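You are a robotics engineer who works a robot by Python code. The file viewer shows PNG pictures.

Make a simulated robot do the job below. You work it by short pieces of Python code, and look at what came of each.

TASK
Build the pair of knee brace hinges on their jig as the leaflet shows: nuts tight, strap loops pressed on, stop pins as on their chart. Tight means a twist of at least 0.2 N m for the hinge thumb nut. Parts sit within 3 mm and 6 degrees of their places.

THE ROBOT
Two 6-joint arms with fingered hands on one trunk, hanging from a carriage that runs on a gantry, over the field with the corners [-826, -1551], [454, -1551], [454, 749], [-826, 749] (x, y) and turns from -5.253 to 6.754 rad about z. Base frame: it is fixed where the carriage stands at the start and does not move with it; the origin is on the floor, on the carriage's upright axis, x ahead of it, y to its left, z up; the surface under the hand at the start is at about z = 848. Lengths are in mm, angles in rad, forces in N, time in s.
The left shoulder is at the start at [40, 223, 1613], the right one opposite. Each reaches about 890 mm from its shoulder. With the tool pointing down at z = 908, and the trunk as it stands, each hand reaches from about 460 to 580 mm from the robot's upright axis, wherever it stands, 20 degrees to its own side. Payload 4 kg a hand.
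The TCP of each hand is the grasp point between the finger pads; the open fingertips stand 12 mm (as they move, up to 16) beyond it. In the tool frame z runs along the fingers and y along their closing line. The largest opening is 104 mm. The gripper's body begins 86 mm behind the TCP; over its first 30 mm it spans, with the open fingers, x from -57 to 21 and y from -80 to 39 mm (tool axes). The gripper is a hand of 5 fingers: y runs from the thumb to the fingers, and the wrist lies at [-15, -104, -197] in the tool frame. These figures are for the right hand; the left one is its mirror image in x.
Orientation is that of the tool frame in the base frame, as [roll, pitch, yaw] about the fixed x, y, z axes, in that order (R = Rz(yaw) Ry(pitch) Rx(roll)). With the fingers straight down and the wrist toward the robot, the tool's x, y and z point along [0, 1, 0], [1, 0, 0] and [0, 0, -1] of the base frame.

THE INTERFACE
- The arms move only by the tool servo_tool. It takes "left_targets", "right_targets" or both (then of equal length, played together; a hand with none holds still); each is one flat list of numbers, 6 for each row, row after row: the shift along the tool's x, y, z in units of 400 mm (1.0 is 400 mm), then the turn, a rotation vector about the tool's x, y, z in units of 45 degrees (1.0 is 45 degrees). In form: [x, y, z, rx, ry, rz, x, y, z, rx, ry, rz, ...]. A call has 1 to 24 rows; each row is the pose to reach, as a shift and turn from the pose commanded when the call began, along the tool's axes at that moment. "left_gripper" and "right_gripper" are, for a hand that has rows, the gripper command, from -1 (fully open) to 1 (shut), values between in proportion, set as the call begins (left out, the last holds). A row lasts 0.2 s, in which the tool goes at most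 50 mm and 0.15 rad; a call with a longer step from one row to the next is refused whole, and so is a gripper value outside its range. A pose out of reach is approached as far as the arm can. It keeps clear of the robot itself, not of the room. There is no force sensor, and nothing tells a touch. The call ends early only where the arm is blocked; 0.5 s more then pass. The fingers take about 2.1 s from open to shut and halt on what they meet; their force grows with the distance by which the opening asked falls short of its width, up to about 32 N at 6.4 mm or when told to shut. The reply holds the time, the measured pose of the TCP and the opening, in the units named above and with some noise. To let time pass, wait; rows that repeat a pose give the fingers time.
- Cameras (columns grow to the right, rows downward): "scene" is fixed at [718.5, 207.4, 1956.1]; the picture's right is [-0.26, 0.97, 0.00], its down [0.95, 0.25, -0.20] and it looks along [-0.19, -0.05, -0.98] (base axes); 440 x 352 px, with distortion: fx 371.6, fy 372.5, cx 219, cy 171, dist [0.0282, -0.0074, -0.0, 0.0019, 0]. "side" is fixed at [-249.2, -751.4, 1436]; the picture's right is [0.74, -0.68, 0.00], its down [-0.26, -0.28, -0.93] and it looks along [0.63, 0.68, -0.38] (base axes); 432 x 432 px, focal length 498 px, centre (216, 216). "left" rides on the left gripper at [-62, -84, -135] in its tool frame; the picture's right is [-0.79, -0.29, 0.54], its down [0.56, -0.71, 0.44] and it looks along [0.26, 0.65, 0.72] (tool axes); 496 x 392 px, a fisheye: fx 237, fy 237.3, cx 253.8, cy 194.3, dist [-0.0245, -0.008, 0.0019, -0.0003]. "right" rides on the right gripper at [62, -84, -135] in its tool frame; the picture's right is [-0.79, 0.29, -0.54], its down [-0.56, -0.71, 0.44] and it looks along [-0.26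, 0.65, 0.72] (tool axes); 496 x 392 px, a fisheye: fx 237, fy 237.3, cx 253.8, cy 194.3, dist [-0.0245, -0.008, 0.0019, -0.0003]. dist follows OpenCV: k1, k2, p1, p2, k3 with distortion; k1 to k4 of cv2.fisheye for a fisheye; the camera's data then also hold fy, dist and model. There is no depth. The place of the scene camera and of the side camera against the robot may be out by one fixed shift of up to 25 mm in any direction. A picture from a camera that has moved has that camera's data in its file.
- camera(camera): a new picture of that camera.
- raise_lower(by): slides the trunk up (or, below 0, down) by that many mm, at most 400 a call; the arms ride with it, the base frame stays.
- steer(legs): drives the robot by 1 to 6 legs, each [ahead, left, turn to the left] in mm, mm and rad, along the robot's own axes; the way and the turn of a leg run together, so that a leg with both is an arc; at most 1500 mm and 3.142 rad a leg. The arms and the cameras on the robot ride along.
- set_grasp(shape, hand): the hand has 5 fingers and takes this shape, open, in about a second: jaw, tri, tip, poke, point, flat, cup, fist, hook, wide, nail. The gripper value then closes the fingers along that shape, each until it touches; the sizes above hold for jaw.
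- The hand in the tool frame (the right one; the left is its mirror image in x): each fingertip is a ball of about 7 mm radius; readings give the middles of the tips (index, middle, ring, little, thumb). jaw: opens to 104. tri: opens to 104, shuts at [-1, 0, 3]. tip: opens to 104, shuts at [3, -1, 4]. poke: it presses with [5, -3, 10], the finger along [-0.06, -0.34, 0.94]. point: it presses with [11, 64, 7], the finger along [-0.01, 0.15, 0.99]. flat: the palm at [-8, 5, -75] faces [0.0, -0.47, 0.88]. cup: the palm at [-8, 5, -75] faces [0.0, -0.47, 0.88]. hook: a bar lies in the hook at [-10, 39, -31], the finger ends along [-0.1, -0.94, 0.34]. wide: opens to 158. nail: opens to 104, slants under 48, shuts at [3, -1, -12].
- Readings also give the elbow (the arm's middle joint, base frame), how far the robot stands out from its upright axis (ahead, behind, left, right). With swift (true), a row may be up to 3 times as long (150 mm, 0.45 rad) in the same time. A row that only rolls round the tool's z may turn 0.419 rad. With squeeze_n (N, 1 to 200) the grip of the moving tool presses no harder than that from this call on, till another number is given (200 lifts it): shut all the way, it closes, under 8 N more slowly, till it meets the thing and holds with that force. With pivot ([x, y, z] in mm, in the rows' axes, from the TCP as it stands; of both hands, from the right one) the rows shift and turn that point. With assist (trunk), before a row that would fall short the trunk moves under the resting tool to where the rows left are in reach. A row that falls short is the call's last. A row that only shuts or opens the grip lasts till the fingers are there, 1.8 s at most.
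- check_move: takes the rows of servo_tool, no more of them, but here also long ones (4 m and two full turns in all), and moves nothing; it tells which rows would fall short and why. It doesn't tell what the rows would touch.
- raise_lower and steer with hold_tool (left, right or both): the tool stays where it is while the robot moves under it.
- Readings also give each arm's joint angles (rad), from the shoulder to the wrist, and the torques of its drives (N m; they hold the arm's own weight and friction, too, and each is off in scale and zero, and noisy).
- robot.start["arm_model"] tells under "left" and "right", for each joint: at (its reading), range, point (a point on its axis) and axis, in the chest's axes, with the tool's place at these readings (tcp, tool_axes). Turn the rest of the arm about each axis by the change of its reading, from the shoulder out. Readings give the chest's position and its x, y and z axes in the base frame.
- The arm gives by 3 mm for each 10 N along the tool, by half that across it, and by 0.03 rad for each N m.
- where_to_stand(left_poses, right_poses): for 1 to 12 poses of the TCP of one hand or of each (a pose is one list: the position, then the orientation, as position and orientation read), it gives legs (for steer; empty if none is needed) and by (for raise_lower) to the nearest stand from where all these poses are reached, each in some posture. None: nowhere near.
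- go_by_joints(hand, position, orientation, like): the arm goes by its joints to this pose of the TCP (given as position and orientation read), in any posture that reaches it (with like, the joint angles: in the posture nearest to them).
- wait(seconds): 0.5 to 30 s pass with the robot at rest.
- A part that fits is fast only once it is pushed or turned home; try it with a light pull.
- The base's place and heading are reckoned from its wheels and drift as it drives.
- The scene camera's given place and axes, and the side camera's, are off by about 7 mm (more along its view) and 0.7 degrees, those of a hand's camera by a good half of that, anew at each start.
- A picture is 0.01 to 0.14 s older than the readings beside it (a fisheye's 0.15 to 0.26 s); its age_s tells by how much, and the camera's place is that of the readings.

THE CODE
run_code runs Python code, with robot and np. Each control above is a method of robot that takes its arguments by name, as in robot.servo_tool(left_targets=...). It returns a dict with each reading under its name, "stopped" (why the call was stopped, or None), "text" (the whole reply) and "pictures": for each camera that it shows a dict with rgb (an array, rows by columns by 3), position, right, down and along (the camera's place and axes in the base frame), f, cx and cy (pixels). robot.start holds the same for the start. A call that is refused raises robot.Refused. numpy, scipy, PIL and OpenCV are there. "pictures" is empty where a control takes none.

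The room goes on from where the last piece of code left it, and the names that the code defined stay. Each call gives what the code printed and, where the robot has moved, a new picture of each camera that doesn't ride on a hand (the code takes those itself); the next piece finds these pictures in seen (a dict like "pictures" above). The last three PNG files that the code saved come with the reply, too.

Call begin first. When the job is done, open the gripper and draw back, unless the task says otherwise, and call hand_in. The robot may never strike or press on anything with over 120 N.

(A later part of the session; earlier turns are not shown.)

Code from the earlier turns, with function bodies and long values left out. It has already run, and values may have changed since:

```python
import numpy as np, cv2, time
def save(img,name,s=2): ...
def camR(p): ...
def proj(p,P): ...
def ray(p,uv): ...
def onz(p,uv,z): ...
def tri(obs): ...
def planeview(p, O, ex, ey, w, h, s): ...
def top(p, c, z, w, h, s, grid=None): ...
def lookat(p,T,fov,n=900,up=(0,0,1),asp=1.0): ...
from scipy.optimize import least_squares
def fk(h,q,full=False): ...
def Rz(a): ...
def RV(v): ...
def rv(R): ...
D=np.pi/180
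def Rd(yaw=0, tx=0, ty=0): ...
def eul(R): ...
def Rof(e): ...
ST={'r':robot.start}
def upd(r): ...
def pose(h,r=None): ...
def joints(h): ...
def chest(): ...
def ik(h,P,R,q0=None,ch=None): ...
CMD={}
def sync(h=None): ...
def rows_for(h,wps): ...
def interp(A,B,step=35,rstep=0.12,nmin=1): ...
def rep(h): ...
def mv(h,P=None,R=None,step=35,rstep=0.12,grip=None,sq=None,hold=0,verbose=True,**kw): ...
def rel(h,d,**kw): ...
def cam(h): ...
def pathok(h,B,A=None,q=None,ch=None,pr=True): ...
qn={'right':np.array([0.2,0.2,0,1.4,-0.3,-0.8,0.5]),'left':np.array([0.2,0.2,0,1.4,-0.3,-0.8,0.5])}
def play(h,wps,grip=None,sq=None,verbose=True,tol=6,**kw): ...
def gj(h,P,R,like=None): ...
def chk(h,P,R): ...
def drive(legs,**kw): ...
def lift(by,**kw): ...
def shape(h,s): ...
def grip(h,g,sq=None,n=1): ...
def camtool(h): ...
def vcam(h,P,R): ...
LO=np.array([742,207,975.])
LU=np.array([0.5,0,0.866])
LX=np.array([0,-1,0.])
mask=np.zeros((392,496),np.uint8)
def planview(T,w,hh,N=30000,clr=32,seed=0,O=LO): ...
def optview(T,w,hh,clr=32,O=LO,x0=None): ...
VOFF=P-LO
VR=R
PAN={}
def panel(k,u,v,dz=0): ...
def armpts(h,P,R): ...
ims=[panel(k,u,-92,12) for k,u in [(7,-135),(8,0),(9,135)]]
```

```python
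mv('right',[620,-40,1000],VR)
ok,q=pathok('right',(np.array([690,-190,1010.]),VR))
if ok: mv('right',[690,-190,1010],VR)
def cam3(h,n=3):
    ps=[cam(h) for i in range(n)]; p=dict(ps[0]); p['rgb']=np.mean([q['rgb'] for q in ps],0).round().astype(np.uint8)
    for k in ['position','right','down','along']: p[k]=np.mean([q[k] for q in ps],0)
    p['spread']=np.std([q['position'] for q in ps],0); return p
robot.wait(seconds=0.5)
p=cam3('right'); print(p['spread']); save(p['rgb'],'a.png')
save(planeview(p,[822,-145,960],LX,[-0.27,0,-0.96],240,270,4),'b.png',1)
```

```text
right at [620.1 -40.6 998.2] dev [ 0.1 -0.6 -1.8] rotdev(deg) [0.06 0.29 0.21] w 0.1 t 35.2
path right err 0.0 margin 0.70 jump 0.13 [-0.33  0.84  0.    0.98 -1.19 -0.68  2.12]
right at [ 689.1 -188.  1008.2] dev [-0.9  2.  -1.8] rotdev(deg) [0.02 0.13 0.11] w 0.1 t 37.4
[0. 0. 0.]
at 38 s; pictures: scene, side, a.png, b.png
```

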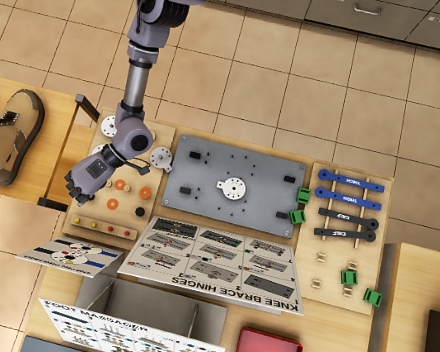

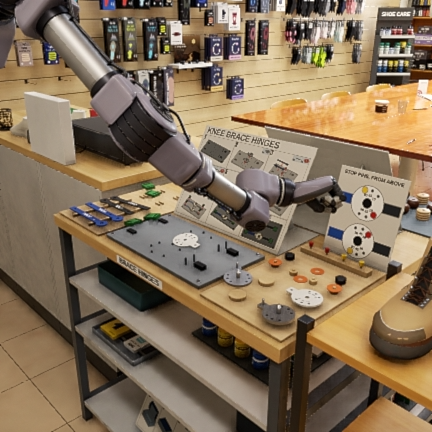

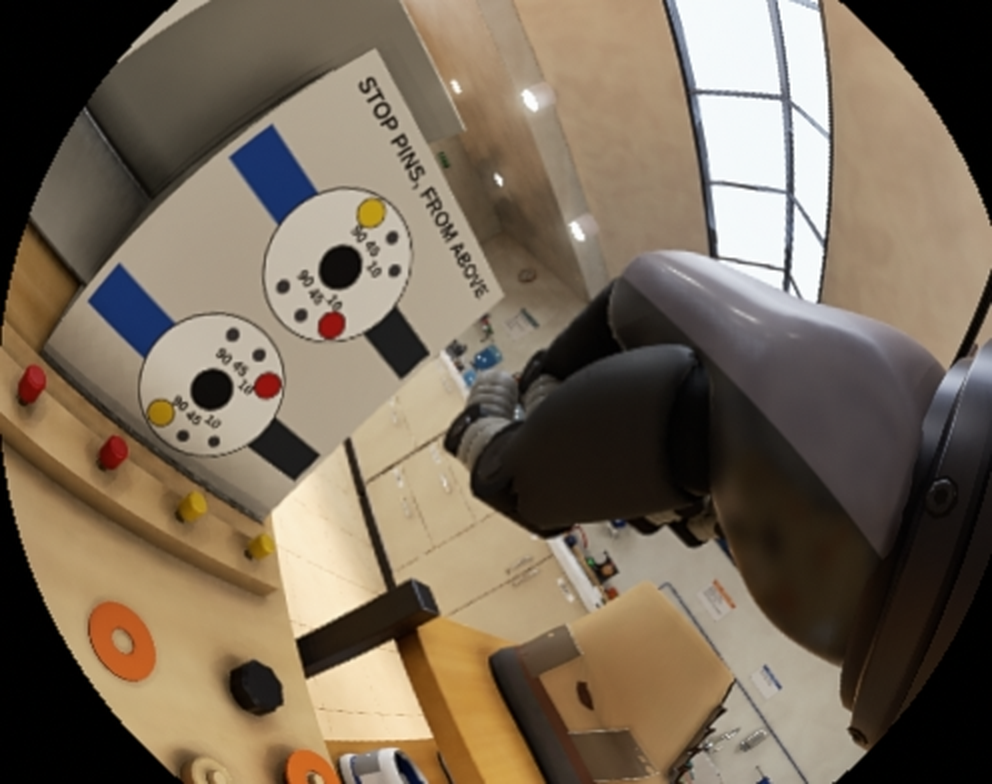

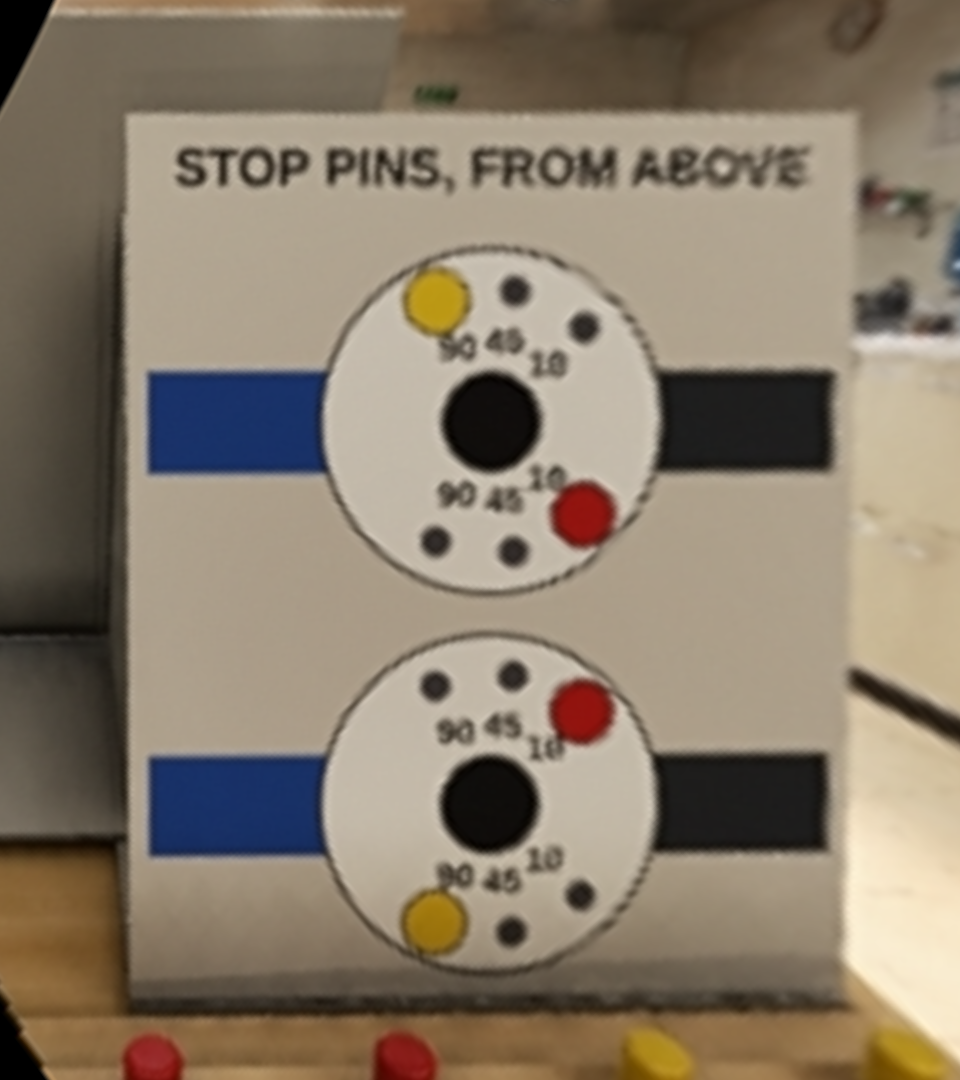

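```python
src = r'''
PICS=[]
def shot(h='right',n=2,w=0.5,tag=''):
    if w: r=upd(robot.wait(seconds=w))
    p=cam3(h,n); p['tool']=pose(h); p['q']=joints(h); p['h']=h; p['stand']=STAND[0]; p['tag']=tag; p['cmd']=CMD[h]; p['tips']=np.array(ST['r'][h+'_fingertips']); p['chest']=chest()
    p['id']=len(PICS); PICS.append(p); return p
STAND=[0]
def tile(ims,nc):
    H=max(i.shape[0] for i in ims); W=max(i.shape[1] for i in ims); nr=-(-len(ims)//nc)
    o=np.zeros((nr*H,nc*W,3),np.uint8)
    for k,i in enumerate(ims): o[k//nc*H:k//nc*H+i.shape[0],k%nc*W:k%nc*W+i.shape[1]]=i
    return o
def go(h,P,R,**kw):
    ok,q=pathok(h,(np.array(P,float),R),pr=False)
    if not ok: pathok(h,(np.array(P,float),R)); raise RuntimeError('path not ok')
    return mv(h,P,R,**kw)
'''
open('/workdir/lib5.py','w').write(src); exec(src)
mv('right',[600,-130,1040],VR)
views=[([560,-170,960],Rd(-10,15,0)),([480,-190,950],Rd(0,20,0)),([480,-80,950],Rd(0,20,0)),([560,-60,960],Rd(-20,0,0)),([500,60,950],Rd(0,15,0)),([520,140,940],Rd(0,20,0))]
for P,R in views:
    go('right',P,R); shot()
save(tile([p['rgb'] for p in PICS],3),'a.png',1)
p=PICS[-1]; t,Rc=camtool('right'); P,R=p['tool']; print(R.T@(p['position']-P), camR(p)@R)
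```

```text
right at [ 598.3 -129.1 1038.9] dev [-1.7  0.9 -1.1] rotdev(deg) [0.15 0.11 0.14] w 0.1 t 39.2
path right err 15.3 margin 0.00 jump 0.24 [-1.15  1.45  0.    1.18 -0.37  0.17  2.35]
Traceback (most recent call last):
  File "code17", line 23, in <module>
    go('right',P,R); shot()
    ~~^^^^^^^^^^^^^
RuntimeError: path not ok
at 39 s; pictures: scene, side
```

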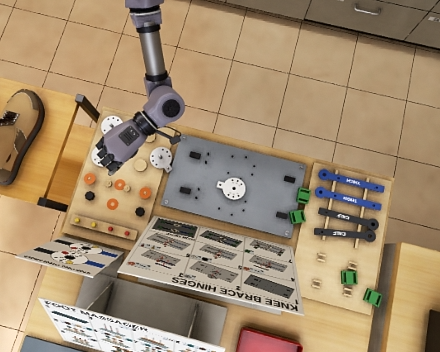

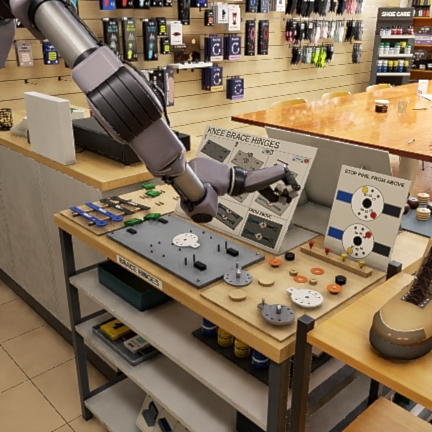

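```python
src = r'''
def rxy():
    c,C=chest(); return np.array([c[0],c[1],np.arctan2(C[1,0],C[0,0])])
def stand(x,y,th,**kw):
    a=rxy(); d=Rz(-a[2])[:2,:2]@(np.array([x,y])-a[:2]); dth=th-a[2]
    # an arc leg: chord is turned by dth/2
    if abs(dth)>0.03: legs=[[float(d[0]),float(d[1]),0.0],[0.0,0.0,float(dth)]]
    else: legs=[[float(d[0]),float(d[1]),0.0]]
    STAND[0]+=1
    return drive(legs,**kw)
def ch_at(x,y,th,z): return (np.array([x,y,z],float),Rz(th))
'''
open('/workdir/lib6.py','w').write(src); exec(src)
go('right',[590,150,1050],Rd(0,-10,0))
stand(0,230,0.1)
print(pose('right'),pose('left')[0])
views=[([560,-170,960],Rd(-10,15,0)),([480,-190,950],Rd(0,20,0)),([480,-80,950],Rd(0,20,0)),([560,-60,960],Rd(-20,0,0)),([500,60,950],Rd(20,15,0)),([640,-120,940],Rd(0,10,0))]
for P,R in views: print(ik('right',P,R,qn['right']))
```

```text
right at [ 591.7  149.1 1049.3] dev [ 1.7 -0.9 -0.7] rotdev(deg) [0.23 0.05 0.3 ] w 0.1 t 42.2
drive None [-3.4, 234.6, 0.09] [-2.2, 232.3, 1474.0]
(array([ 420.2, -170.4, 1049.6]), array([[ 0.32,  0.93,  0.16],
       [ 0.95, -0.32, -0.05],
       [ 0.  ,  0.17, -0.99]])) [ 281.9  625.9 1026.9]
(array([ 0.32,  0.38,  0.  ,  1.3 ,  0.29, -1.26,  0.17]), 1.324687134017804e-13, 0.5269854694376263)
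(array([ 0.11,  0.51,  0.  ,  1.51,  0.49, -1.33,  0.06]), 6.038495151456221e-12, 0.6585572021233974)
(array([ 0.12,  0.23,  0.  ,  1.63,  0.2 , -1.45,  0.1 ]), 2.3866333738955384e-13, 0.3795326014477223)
(array([ 0.16,  0.07,  0.  ,  1.51, -0.22, -1.09,  0.49]), 6.201810043242251e-13, 0.22159152729001563)
(array([ 0.18, -0.11,  0.  ,  1.59, -0.01, -1.4 , -0.26]), 2.9748442825203517e-13, 0.03866938605070687)
(array([ 0.57,  0.24,  0.  ,  0.9 ,  0.23, -1.02, -0.07]), 4.650026547761055e-13, 0.3899482811275913)
at 45 s; pictures: scene, side
```

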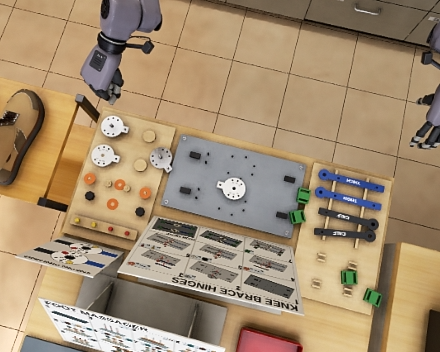

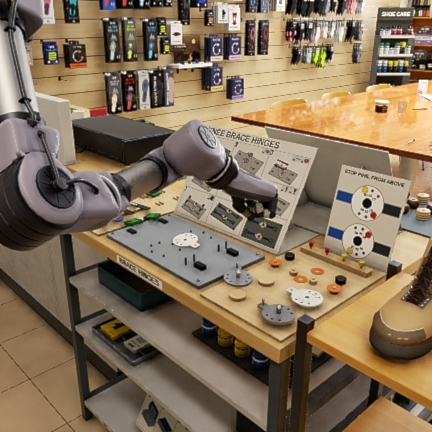

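```python
views=[([440,-230,975],Rd(0,10,0)),([470,-170,945],Rd(0,20,0)),([440,-80,935],Rd(0,10,0)),([560,-170,935],Rd(-10,20,0)),([640,-190,940],Rd(0,20,0)),([660,-110,945],Rd(0,10,0)),([560,-70,935],Rd(-20,0,0)),([560,-70,935],Rd(40,10,0)),([500,40,940],Rd(20,15,0))]
for P,R in views:
    go('right',P,R); shot()
save(tile([p['rgb'] for p in PICS],3),'a.png',1)
p=PICS[-1]; t,Rc=camtool('right'); P,R=p['tool']; print(R.T@(p['position']-P), camR(p)@R)
for p in PICS: print(p['tool'][1].T@(p['position']-p['tool'][0]), rv(camR(p)@p['tool'][1]@Rc.T)/D)
```

```text
right at [ 440.4 -227.6  974. ] dev [ 0.4  2.4 -1. ] rotdev(deg) [ 0.   -0.11  0.01] w 0.1 t 46.6
right at [ 469.4 -168.2  943. ] dev [-0.6  1.8 -2. ] rotdev(deg) [-0.11 -0.08 -0.05] w 0.1 t 48.2
right at [440.5 -79.1 932.7] dev [ 0.5  0.9 -2.3] rotdev(deg) [-0.23  0.06 -0.16] w 0.1 t 49.8
right at [ 561.3 -169.   934.2] dev [ 1.3  1.  -0.8] rotdev(deg) [ 0.06  0.02 -0.02] w 0.1 t 51.8
path right err 8.5 margin 0.21 jump 0.42 [ 0.94  0.32  0.    0.24  0.29 -0.91 -0.28]
Traceback (most recent call last):
  File "code19", line 4, in <module>
    go('right',P,R); shot()
    ~~^^^^^^^^^^^^^
RuntimeError: path not ok
at 52 s; pictures: scene, side
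```

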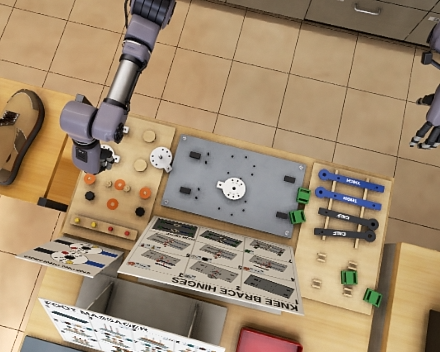

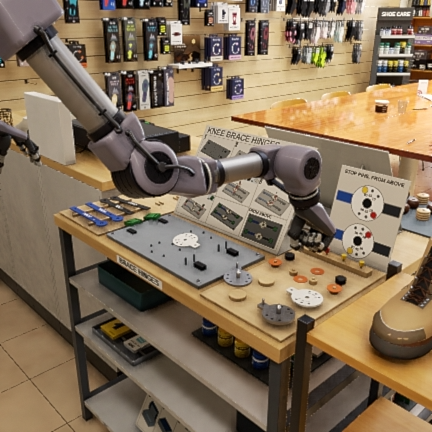

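```python
views=[([640,-190,940],Rd(0,5,0)),([660,-110,945],Rd(0,5,0)),([560,-70,935],Rd(-20,0,0)),([560,-70,935],Rd(40,5,0)),([500,40,940],Rd(20,15,0))]
for P,R in views:
    try: go('right',P,R); shot()
    except RuntimeError as e: print(e)
save(tile([p['rgb'] for p in PICS],3),'a.png',1)
p=PICS[-1]; t,Rc=camtool('right'); P,R=p['tool']; print(R.T@(p['position']-P), camR(p)@R)
for p in PICS: print(p['tool'][1].T@(p['position']-p['tool'][0]), rv(camR(p)@p['tool'][1]@Rc.T)/D)
```

```text
right at [ 641.  -189.2  937.4] dev [ 1.   0.8 -2.6] rotdev(deg) [0.06 0.19 0.01] w 0.1 t 53.4
right at [ 662.2 -107.4  945.4] dev [2.2 2.6 0.4] rotdev(deg) [ 0.    0.25 -0.05] w 0.1 t 55.0
right at [561.3 -68.9 933.9] dev [ 1.3  1.1 -1.1] rotdev(deg) [-0.27 -0.06  0.19] w 0.1 t 56.8
right at [560.9 -69.4 936. ] dev [0.9 0.6 1. ] rotdev(deg) [-0.25  0.12  0.18] w 0.1 t 59.6
right at [500.4  41.4 939.1] dev [ 0.4  1.4 -0.9] rotdev(deg) [ 0.06  0.01 -0.05] w 0.1 t 61.4
[  63.62  -82.52 -134.59] [[-0.79  0.29 -0.54]
 [-0.56 -0.71  0.44]
 [-0.26  0.65  0.72]]
[  61.21  -82.97 -135.36] [ 0.02 -0.02 -0.05]
[  62.46  -83.02 -136.58] [ 0.01 -0.   -0.06]
[  63.59  -82.4  -136.58] [0.03 0.02 0.06]
[  62.86  -84.15 -134.83] [-0.08 -0.06 -0.08]
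[  62.16  -83.37 -136.36] [ 0.02  0.02 -0.04]
[  62.26  -83.29 -135.56] [ 0.14  0.07 -0.1 ]
[  61.1   -84.66 -136.4 ] [ 0.06 -0.13 -0.04]
[  63.48  -81.46 -134.85] [-0.06 -0.15 -0.04]
[  63.62  -82.52 -134.59] [-0.01  0.03 -0.06]
at 62 s; pictures: scene, side, a.png
```

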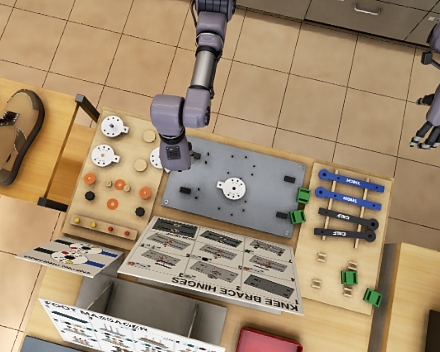

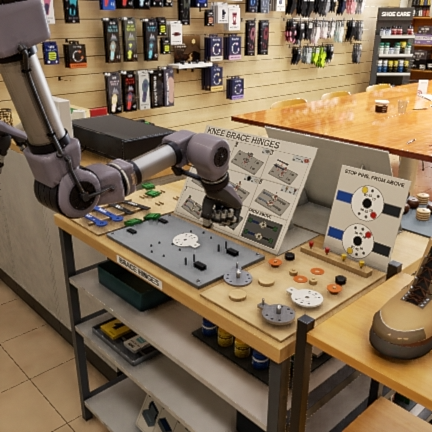

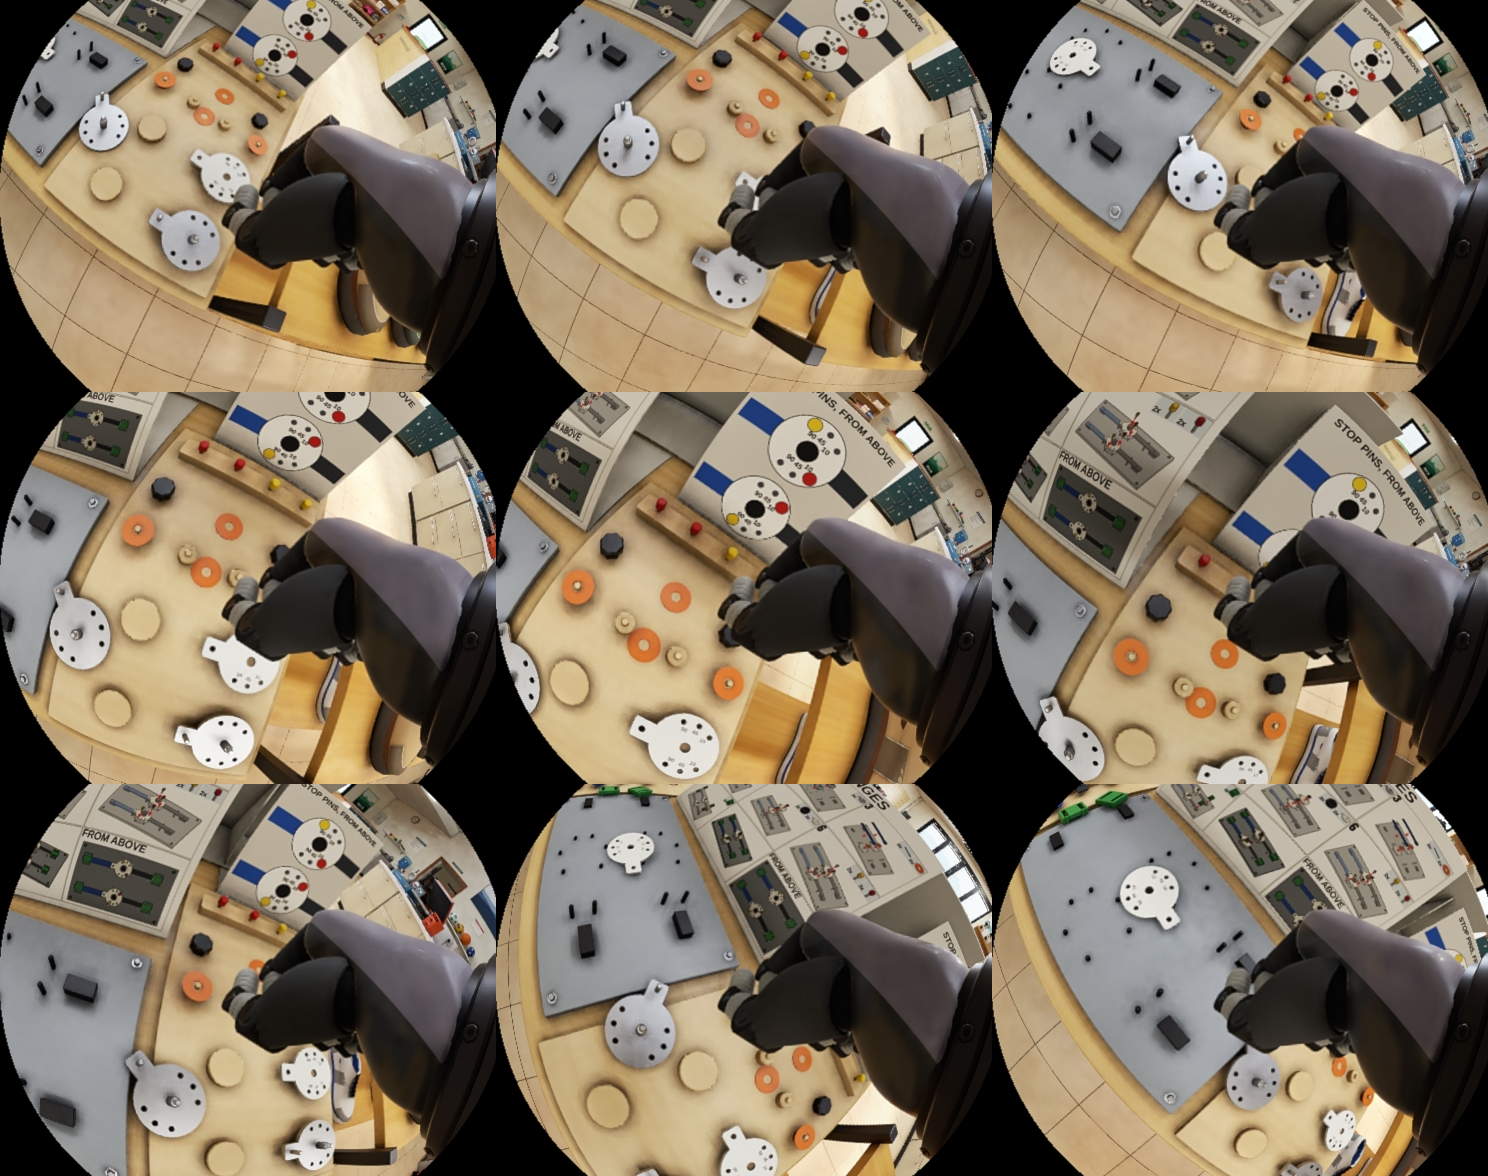

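```python
A=[];B=[];Q=[];O=[];O2=[];T=[]
for i in range(8):
    r=upd(robot.wait(seconds=0.5)); rr=robot.camera(camera='right'); p=rr['pictures']['right']
    A.append(r['right_position']); B.append(p['position']); Q.append(r['right_joint angles']); O.append(r['right_orientation']); O2.append(np.r_[p['right'],p['along']])
np.set_printoptions(precision=4)
print(np.array(A),np.array(B),np.array(O2),np.std(Q,0),np.std(O,0),rr.keys(),sep='\n')
np.set_printoptions(precision=2)
save(top(PICS[3],[590,-110],850,300,400,3.2,50),'a.png',1)
save(top(PICS[8],[530,150],850,400,300,3.2,50),'b.png',1)
```

```text
[[500.6  41.3 939.1]
 [500.6  41.3 939.1]
 [500.6  41.3 939.1]
 [500.6  41.3 939.1]
 [500.6  41.3 939.1]
 [500.6  41.3 939.1]
 [500.6  41.3 939.1]
 [500.6  41.3 939.1]]
[[ 436.7   85.3 1090.6]
 [ 436.7   85.3 1090.6]
 [ 436.7   85.3 1090.6]
 [ 436.7   85.3 1090.6]
 [ 436.7   85.3 1090.6]
 [ 436.7   85.3 1090.6]
 [ 436.7   85.3 1090.6]
 [ 436.7   85.3 1090.6]]
[[ 0.6637 -0.5994  0.4474  0.5002 -0.089  -0.8613]
 [ 0.6637 -0.5994  0.4474  0.5002 -0.0891 -0.8613]
 [ 0.6637 -0.5994  0.4473  0.5002 -0.089  -0.8613]
 [ 0.6637 -0.5994  0.4473  0.5002 -0.089  -0.8613]
 [ 0.6637 -0.5995  0.4473  0.5002 -0.089  -0.8613]
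 [ 0.6637 -0.5995  0.4473  0.5002 -0.089  -0.8613]
 [ 0.6637 -0.5994  0.4473  0.5002 -0.089  -0.8613]
 [ 0.6637 -0.5995  0.4473  0.5002 -0.089  -0.8613]]
[0. 0. 0. 0. 0. 0. 0.]
[0. 0. 0.]
dict_keys(['stopped', 'text', 'taken', 'pictures'])
at 66 s; pictures: scene, side, a.png, b.png
```

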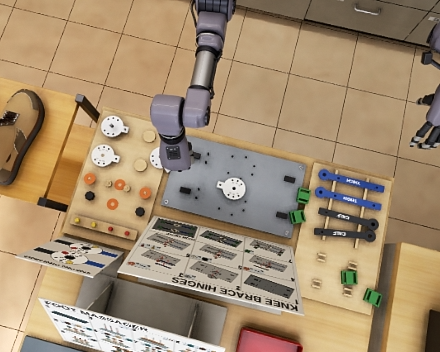

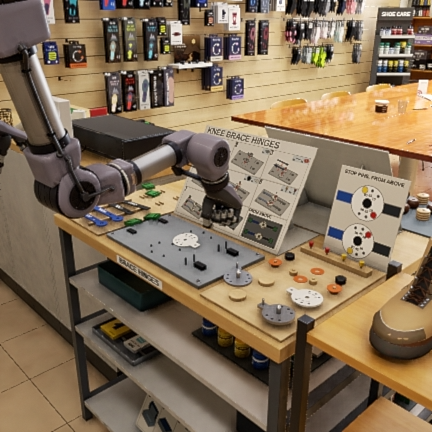

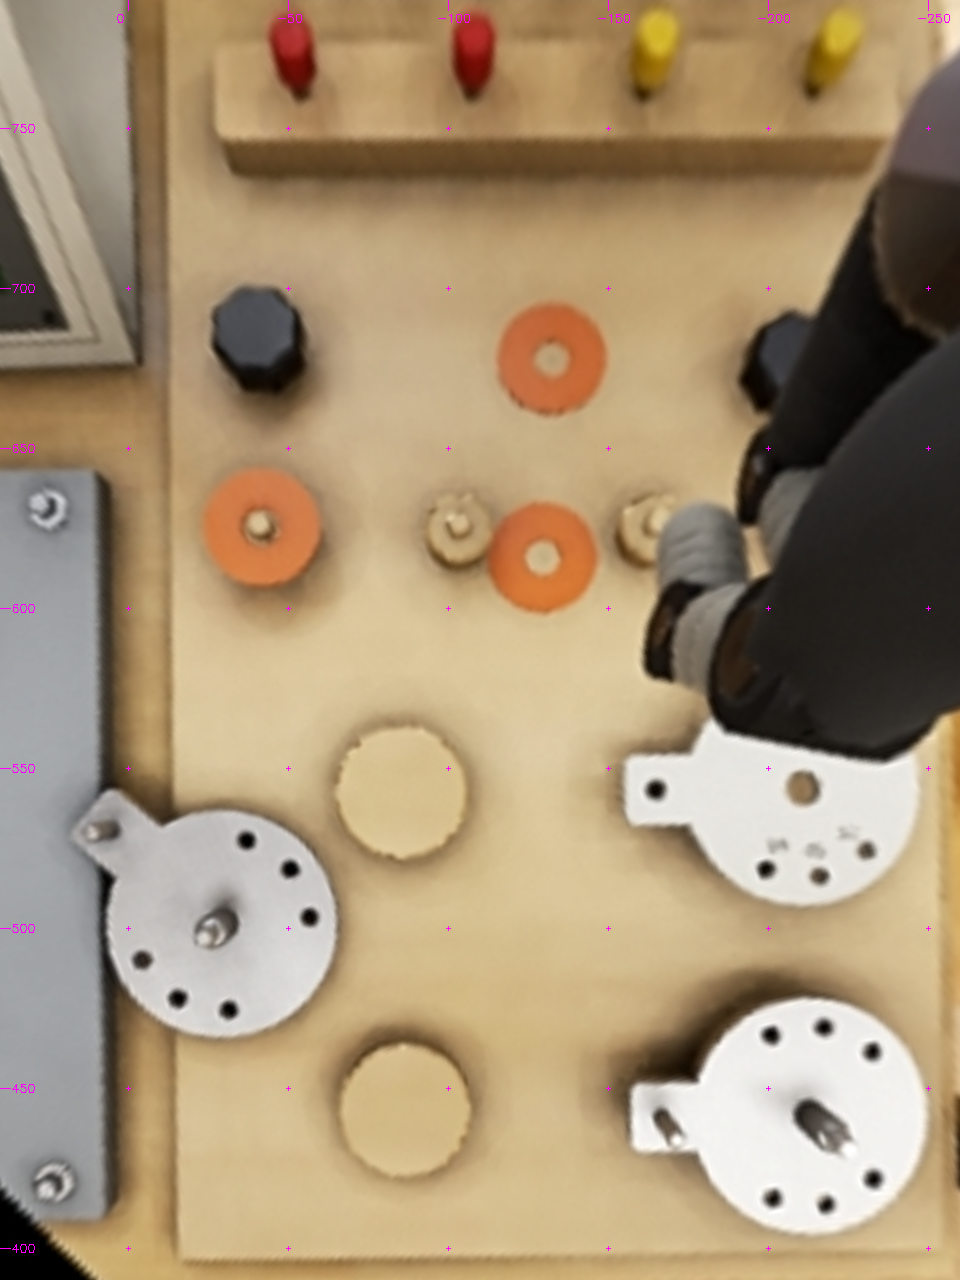

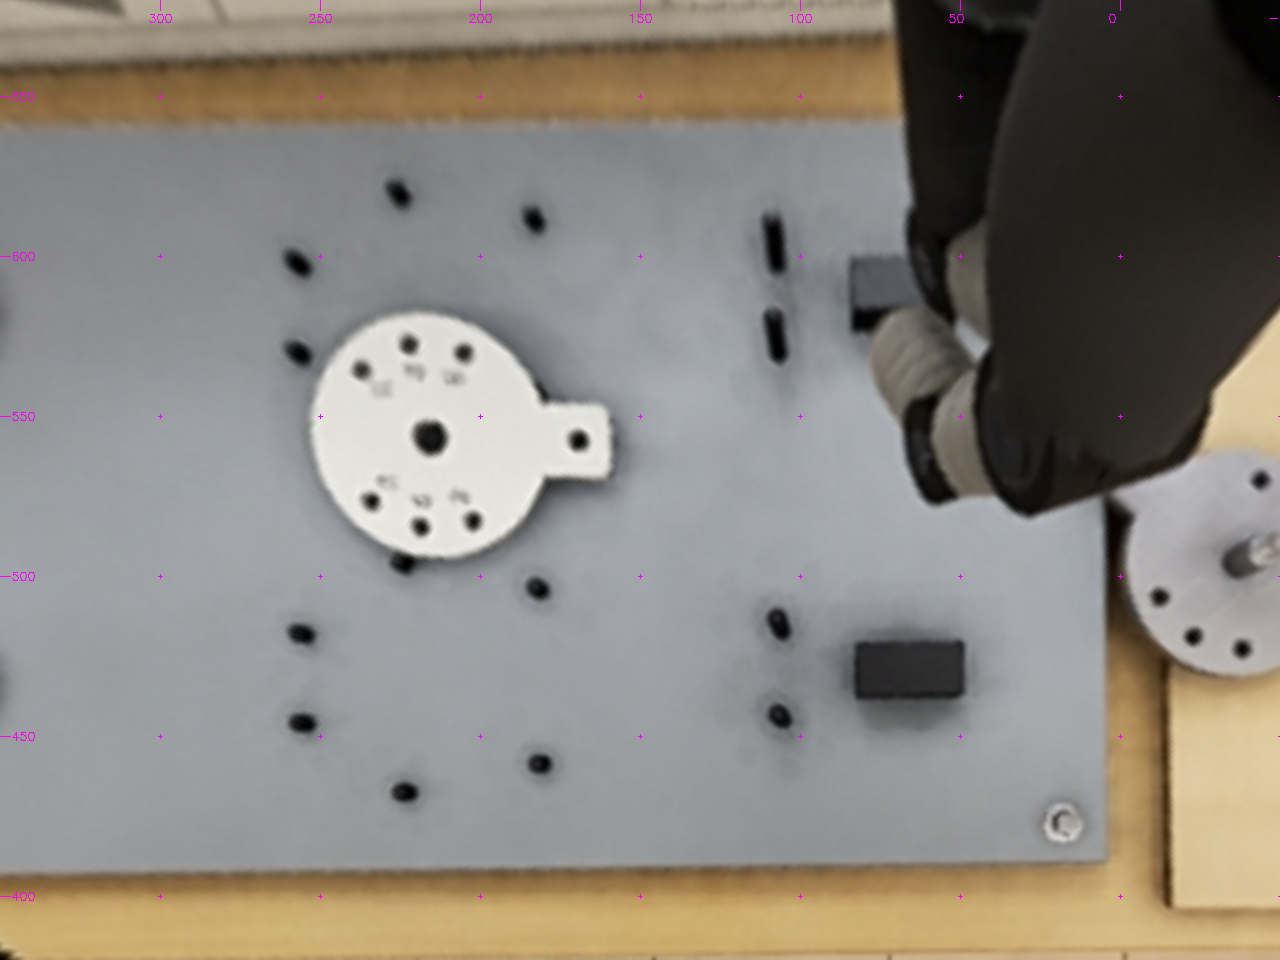

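```python
src = r'''
from scipy import ndimage as ndi
def gray(im): return im.astype(np.float32)@np.array([0.3,0.5,0.2],np.float32)
def blob(p,X,rad,search=3.0,dark=True,s=8,ch=None):
    w=2*(search+3.2*rad); im=top(p,X,X[2],w,w,s); g=gray(im) if ch is None else im.astype(np.float32)@np.array(ch,np.float32)
    L=ndi.gaussian_laplace(g,rad*s*0.62)*(rad*s*0.62)**2*(1 if dark else -1)
    n=g.shape[0]; c=(n-1)/2; yy,xx=np.mgrid[:n,:n]; Lm=np.where(np.hypot(yy-c,xx-c)<search*s,L,-1e9)
    i,j=np.unravel_index(Lm.argmax(),L.shape)
    if L[i,j]<L[i-1:i+2,j-1:j+2].max(): return None
    di=0.5*(L[i-1,j]-L[i+1,j])/(L[i-1,j]-2*L[i,j]+L[i+1,j]); dj=0.5*(L[i,j-1]-L[i,j+1])/(L[i,j-1]-2*L[i,j]+L[i,j+1])
    Y=np.array([X[0]-(i+di-c)/s,X[1]-(j+dj-c)/s,X[2]])
    return proj(p,Y),float(L[i,j]),Y
def fix(p,x):
    # x: camera-frame shift (3) and turn (3)
    q=dict(p); Rc=camR(p); U,_,Vt=np.linalg.svd(Rc); Rc=U@Vt
    q['position']=np.asarray(p['position'])+Rc.T@x[:3]; R2=RV(x[3:6]).T@Rc; q['right'],q['down'],q['along']=R2
    return q
'''
open('/workdir/lib7.py','w').write(src); exec(src)
def fromtop(p,c,z,w,h,s,uv):
    X=np.array([c[0]-(uv[1]-(int(h*s)-1)/2)/s,c[1]-(uv[0]-(int(w*s)-1)/2)/s,z]); return proj(p,X)
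F={}
def addf(name,p,view,uvs,z,rad):
    for k,uv in enumerate(uvs): F['%s%d'%(name,k)]=[onz(p,fromtop(p,*view,uv),z),rad]
vA=([590,-110],850,300,400,3.2); vB=([530,150],850,400,300,3.2)
addf('b1_',PICS[3],vA,[(246,840),(290,869),(309,917),(141,960),(177,998),(228,1009)],850,2.4)
addf('b2_',PICS[3],vA,[(771,1035),(823,1027),(872,1051),(773,1198),(826,1204),(873,1179)],856,2.4)
addf('c2_',PICS[3],vA,[(655,789),(766,869),(819,876),(866,850)],854,2.4)
addf('c1_',PICS[8],vB,[(361,370),(408,344),(463,352),(371,501),(420,526),(472,521),(578,440)],858,2.4)
addf('jp',PICS[8],vB,[(398,193),(534,219),(297,263),(298,353),(537,588),(301,634),(302,723),(404,792),(539,763)],852,2.6)
def collect(pics,F,search,cal=np.zeros(6),thr=25):
    obs=[]
    for k,(X,rad) in F.items():
        for p in pics:
            pp=fix(p,cal); uv=proj(pp,X); u=uv.round().astype(int)
            if not(4<u[0]<490 and 4<u[1]<387) or not mask[u[1],u[0]]: continue
            d=X-pp['position']; 
            if np.linalg.norm(d)>330 or -d[2]/np.linalg.norm(d)<0.6: continue
            b=blob(pp,X,rad,search)
            if b and b[1]>thr: obs.append((k,p['id'],b[0]))
    return obs
def bundle(obs,F,cal0,sp=0.7,sr=0.002,sc=(4,0.008)):
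    names=sorted({o[0] for o in obs if sum(1 for q in obs if q[0]==o[0])>=2}); obs=[o for o in obs if o[0] in names]
    ids=sorted({o[1] for o in obs}); ni={k:i for i,k in enumerate(names)}
    by={i:([ni[o[0]] for o in obs if o[1]==i],np.array([o[2] for o in obs if o[1]==i])) for i in ids}
    def f(x):
        cal=x[:6]; V=x[6:6+6*len(ids)].reshape(-1,6); X=x[6+6*len(ids):].reshape(-1,3); res=[]
        for j,i in enumerate(ids): res.append(((proj(fix(PICS[i],cal+V[j]),X[by[i][0]])-by[i][1])/0.25).ravel())
        return np.concatenate(res+[(V[:,:3]/sp).ravel(),(V[:,3:]/sr).ravel(),cal[:3]/sc[0],cal[3:]/sc[1]])
    x0=np.r_[cal0,np.zeros(6*len(ids)),np.array([F[k][0] for k in names]).ravel()]
    s=least_squares(f,x0,loss='soft_l1',x_scale='jac',max_nfev=40); x=s.x
    r=s.fun[:2*len(obs)]*0.25
    cov=np.linalg.pinv(s.jac.T@s.jac)
    print('n',len(obs),'rms px',np.sqrt((r**2).mean()),'med',np.median(np.abs(r)),'cal',x[:3],x[3:6]/D,'sd',np.sqrt(np.diag(cov)[:3]),np.sqrt(np.diag(cov)[3:6])/D)
    X=x[6+6*len(ids):].reshape(-1,3)
    for k in names: F[k][0]=X[ni[k]]
    return x[:6],dict(zip(ids,x[6:6+6*len(ids)].reshape(-1,6)))
obs=collect(PICS,F,6); cal,V=bundle(obs,F,np.zeros(6))
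obs=collect(PICS,F,3,cal); cal,V=bundle(obs,F,cal)
for i in V: print(i,V[i][:3],V[i][3:]/D,sum(1 for o in obs if o[1]==i))
for k in F: print(k,F[k][0],sum(1 for o in obs if o[0]==k))
```

```text
n 52 rms px 0.05759550369805208 med 0.02589881977968389 cal [1.88 1.41 4.03] [-0.21  0.33  0.45] sd [2.37 1.47 2.64] [0.22 0.29 0.22]
n 85 rms px 0.07167083459042152 med 0.03778569527560194 cal [0.77 1.42 3.89] [-0.3   0.4   0.36] sd [1.68 1.39 2.15] [0.2  0.2  0.18]
0 [ 0.07 -0.1  -0.48] [ 0.04 -0.03 -0.04] 12
1 [-0.14 -0.06  0.19] [ 0.   -0.02  0.03] 9
2 [0.47 1.35 0.2 ] [-0.05  0.03  0.02] 11
3 [0.21 0.47 0.04] [-0.03  0.02 -0.01] 16
4 [-0.18 -0.01  0.25] [ 0.03 -0.01  0.01] 6
5 [-0.09 -0.16  0.07] [ 0.02 -0.    0.02] 3
6 [-0.6  -0.56 -0.17] [-0.04  0.03  0.12] 12
7 [-0.24 -0.49  0.02] [ 0.04 -0.04 -0.07] 10
8 [ 0.58  0.19 -0.09] [-0.02  0.04 -0.03] 9
b1_0 [528.16 -43.95 856.06] 9
b1_1 [519.45 -56.91 855.65] 9
b1_2 [504.9  -62.51 854.93] 7
b1_3 [492.92 -12.85 856.92] 7
b1_4 [481.13 -23.09 856.14] 7
b1_5 [477.35 -38.24 855.37] 7
b2_0 [ 468.25 -198.58  856.  ] 1
b2_1 [ 470.69 -214.42  856.  ] 1
b2_2 [ 463.38 -229.35  856.  ] 1
b2_3 [ 423.55 -197.44  864.94] 4
b2_4 [ 421.54 -212.99  864.77] 5
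b2_5 [ 428.83 -226.7   864.82] 5
c2_0 [ 542.23 -165.1   862.71] 5
c2_1 [ 518.69 -197.35  862.31] 4
c2_2 [ 516.55 -213.13  862.3 ] 4
c2_3 [ 523.74 -226.94  862.6 ] 3
c1_0 [560.03 232.01 858.  ] 0
c1_1 [567.89 217.81 858.  ] 0
c1_2 [565.47 201.2  858.  ] 0
c1_3 [520.45 228.99 858.  ] 0
c1_4 [512.9  214.19 858.  ] 0
c1_5 [514.41 198.48 858.  ] 0
c1_6 [539.95 159.99 859.5 ] 3
jp0 [618.06 224.33 852.  ] 0
jp1 [610.   182.18 852.  ] 0
jp2 [596.37 255.63 852.  ] 0
jp3 [568.48 255.32 852.  ] 0
jp4 [497.36 174.18 853.18] 3
jp5 [481.4  254.39 852.  ] 0
jp6 [453.81 254.08 852.  ] 0
jp7 [432.42 222.47 852.  ] 0
jp8 [444.6  173.73 853.33] 3
at 66 s; pictures: none, as the robot has not moved
```

```python
go('right',[480,-60,1010],Rd(0,0,0))
stand(10,510,0.0)
print(pose('right')[0],pose('left')[0])
n0=len(PICS)
views=[([480,170,960],Rd(0,10,0)),([520,200,930],Rd(-30,15,0)),([500,160,930],Rd(-70,0,0)),([470,140,960],Rd(-40,20,-20)),([540,170,930],Rd(0,25,-15)),([560,150,940],Rd(10,0,-30)),([500,170,930],Rd(0,-20,0)),
 ([520,200,940],Rd(10,10,25)),([560,230,940],Rd(40,10,0)),([570,250,940],Rd(80,10,0)),([540,260,940],Rd(110,0,0)),([560,270,960],Rd(70,-20,-20)),([520,240,930],Rd(50,25,15))]
for P,R in views:
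    try: go('right',P,R,verbose=False); shot(tag='cal')
    except RuntimeError as e: print(P,e)
save(tile([p['rgb'] for p in PICS[n0:]],4),'a.png',0.8); print(n0,len(PICS))
```

```text
right at [ 481.3  -60.3 1009.8] dev [ 1.3 -0.3 -0.2] rotdev(deg) [ 0.17 -0.03 -0.1 ] w 0.1 t 67.4
drive None [9.4, 511.3, -0.001] [10.8, 512.0, 1473.8]
[ 464.1  175.  1009.7] [ 329.7  876.6 1026.6]
9 22
at 98 s; pictures: scene, side, a.png
```

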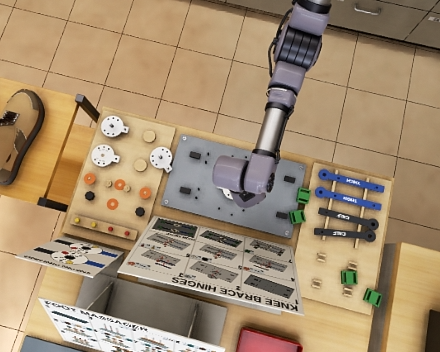

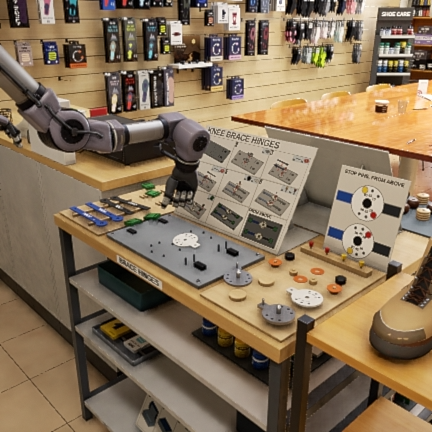

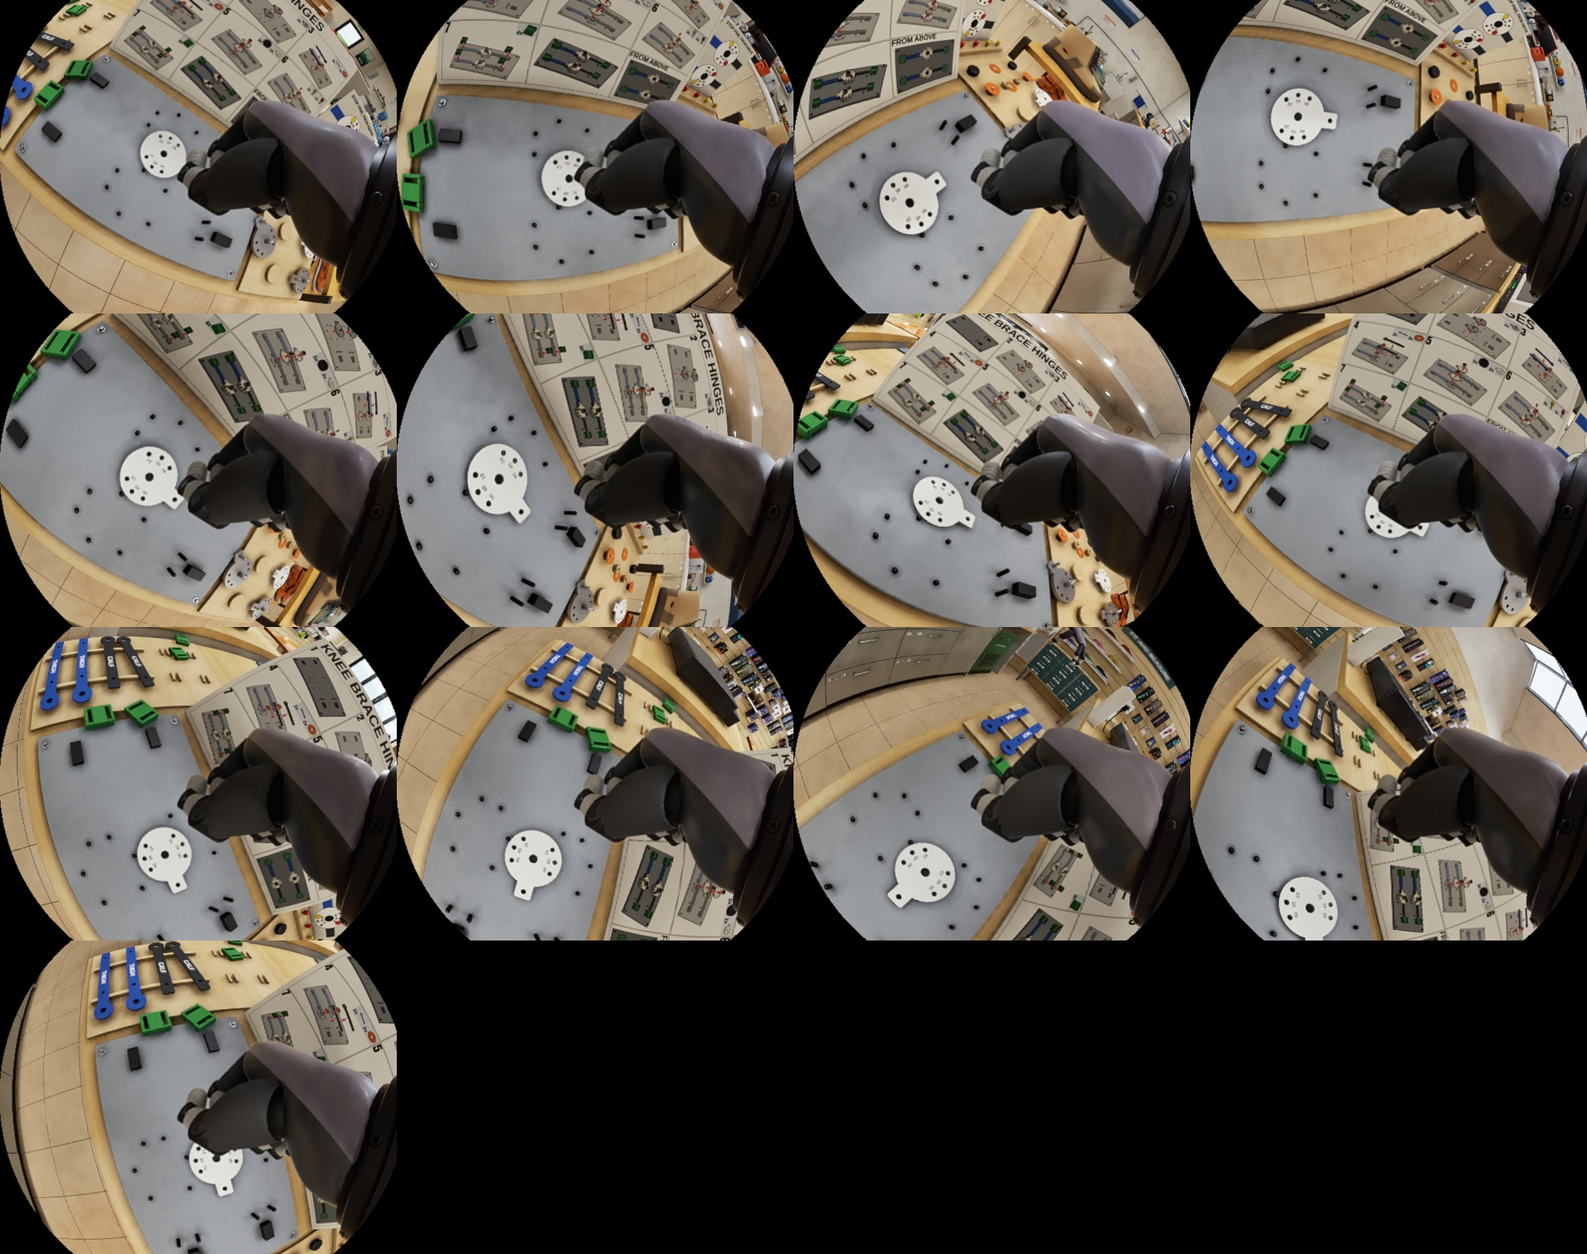

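```python
FJ={'J'+k:[v[0].copy(),v[1]] for k,v in F.items() if k.startswith(('c1','jp'))}
for k in FJ: FJ[k][0][2]=859.5 if 'c1' in k else 853.3
obsJ=collect(PICS[9:],FJ,6,cal); cal2,V2=bundle(obsJ,FJ,cal)
obsJ=collect(PICS[9:],FJ,2,cal2,thr=35); obsT=collect(PICS[:9],F,2,cal2)
FA={**F,**FJ}; cal,V=bundle(obsJ+obsT,FA,cal2,sp=0.5,sr=0.0012)
for i in V: print(i,V[i][:3],V[i][3:]/D,sum(1 for o in obsJ+obsT if o[1]==i))
for k in FJ: print(k,FJ[k][0],sum(1 for o in obsJ if o[0]==k))
```

```text
n 63 rms px 1.8856657073239678 med 0.11871001710943574 cal [3.48 1.13 7.03] [-0.24 -0.15  0.1 ] sd [1.01 1.11 1.17] [0.26 0.22 0.28]
n 107 rms px 0.0979453914908929 med 0.052395558196465686 cal [3.35 0.83 6.64] [-0.35  0.06  0.43] sd [0.71 0.59 0.79] [0.14 0.14 0.14]
0 [-0.18  0.   -0.17] [ 0.01 -0.02 -0.01] 12
1 [-0.12 -0.37 -0.1 ] [ 0.02 -0.01  0.02] 6
2 [0.08 0.96 0.06] [-0.04  0.01 -0.01] 8
3 [ 0.05 -0.28  0.11] [0.02 0.01 0.01] 7
7 [-0.21  0.25 -0.05] [-0.02 -0.02 -0.03] 2
8 [ 0.28 -0.17 -0.03] [0.01 0.02 0.02] 3
9 [-0.27  0.14 -0.17] [-0.02 -0.02  0.02] 5
10 [ 0.24 -0.04  0.89] [ 0.01  0.01 -0.  ] 6
11 [-0.52 -0.21 -0.02] [-0.   -0.01  0.04] 7
12 [0.57 0.28 0.13] [-0.01  0.04 -0.02] 7
13 [-0.21  1.28 -0.39] [-0.04 -0.02 -0.02] 7
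14 [-0.2  -0.8   0.12] [ 0.04 -0.01 -0.  ] 6
15 [ 0.5  -0.15  0.05] [0.   0.07 0.02] 6
16 [-0.02  0.72 -0.04] [-0.03 -0.01 -0.01] 3
17 [-1.18  0.1  -0.02] [-0.01 -0.04  0.01] 5
18 [ 0.3   0.12 -0.32] [-0.02  0.01 -0.01] 8
19 [ 0.28 -0.05 -0.41] [-0.   -0.   -0.01] 7
20 [-0.23 -0.19  0.54] [ 0.02 -0.    0.02] 3
21 [ 0.55 -0.63  0.32] [ 0.05  0.03 -0.02] 5
Jc1_0 [562.78 232.29 856.36] 1
Jc1_1 [561.21 220.65 864.24] 2
Jc1_2 [568.07 206.73 864.61] 11
Jc1_3 [519.17 226.25 867.34] 0
Jc1_4 [517.84 207.66 857.24] 11
Jc1_5 [519.61 192.21 857.21] 12
Jc1_6 [542.43 159.96 858.67] 8
Jjp0 [618.06 224.33 853.3 ] 0
Jjp1 [611.28 174.2  852.16] 6
Jjp2 [596.37 255.63 853.3 ] 0
Jjp3 [568.48 255.32 853.3 ] 0
Jjp4 [500.11 174.32 851.94] 12
Jjp5 [481.4  254.39 853.3 ] 0
Jjp6 [453.81 254.08 853.3 ] 0
Jjp7 [432.42 222.47 853.3 ] 0
Jjp8 [447.41 174.23 851.72] 12
at 98 s; pictures: none, as the robot has not moved
```

```python
def allblobs(p,c,z,w,h,rad,thr=35,s=4):
    g=gray(top(p,c,z,w,h,s)); L=ndi.gaussian_laplace(g,rad*s*0.62)*(rad*s*0.62)**2
    m=(L==ndi.maximum_filter(L,size=int(rad*s*3)))&(L>thr); out=[]
    for i,j in zip(*np.nonzero(m)):
        X=np.array([c[0]-(i-(g.shape[0]-1)/2)/s,c[1]-(j-(g.shape[1]-1)/2)/s,z]); u=proj(p,X).round().astype(int)
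        if 4<u[0]<490 and 4<u[1]<387 and mask[u[1],u[0]]: out.append((X,L[i,j]))
    return out
p=fix(PICS[12],cal)
im=top(p,[530,200],853,200,230,4,25)
for X,Lv in allblobs(p,[530,200],853,200,230,2.5): print(X,Lv)
save(im,'a.png',1)
```

```text
[619.38 215.38 853.  ] 50.5653
[611.12 175.12 853.  ] 52.652008
[598.12 245.88 853.  ] 55.065372
[598.12 102.88 853.  ] 44.167088
[571.62 205.62 853.  ] 104.74666
[571.38 103.12 853.  ] 47.069065
[571.12 245.88 853.  ] 53.355904
[569.12 189.88 853.  ] 107.38717
[564.12 220.12 853.  ] 109.96982
[556.38 166.88 853.  ] 47.285736
[547.88 238.38 853.  ] 35.200066
[543.62 158.88 853.  ] 114.83146
[541.12 202.38 853.  ] 61.97318
[534.38 237.12 853.  ] 36.4172
[531.62 168.12 853.  ] 51.48663
[531.62 160.88 853.  ] 35.498283
[527.88 234.62 853.  ] 39.24161
[525.88 221.38 853.  ] 129.62848
[522.62 231.38 853.  ] 38.58243
[520.12 192.12 853.  ] 120.8806
[518.38 207.62 853.  ] 125.98285
[517.12 226.38 853.  ] 39.10768
[510.12 216.12 853.  ] 58.30155
[500.38 175.62 853.  ] 64.10833
[488.12 245.62 853.  ] 53.12163
[487.62 102.88 853.  ] 52.805496
[461.38 245.88 853.  ] 53.93279
[460.62 102.88 853.  ] 52.68881
[448.12 175.62 853.  ] 63.838135
[440.38 215.88 853.  ] 61.687374
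at 98 s; pictures: a.png
```

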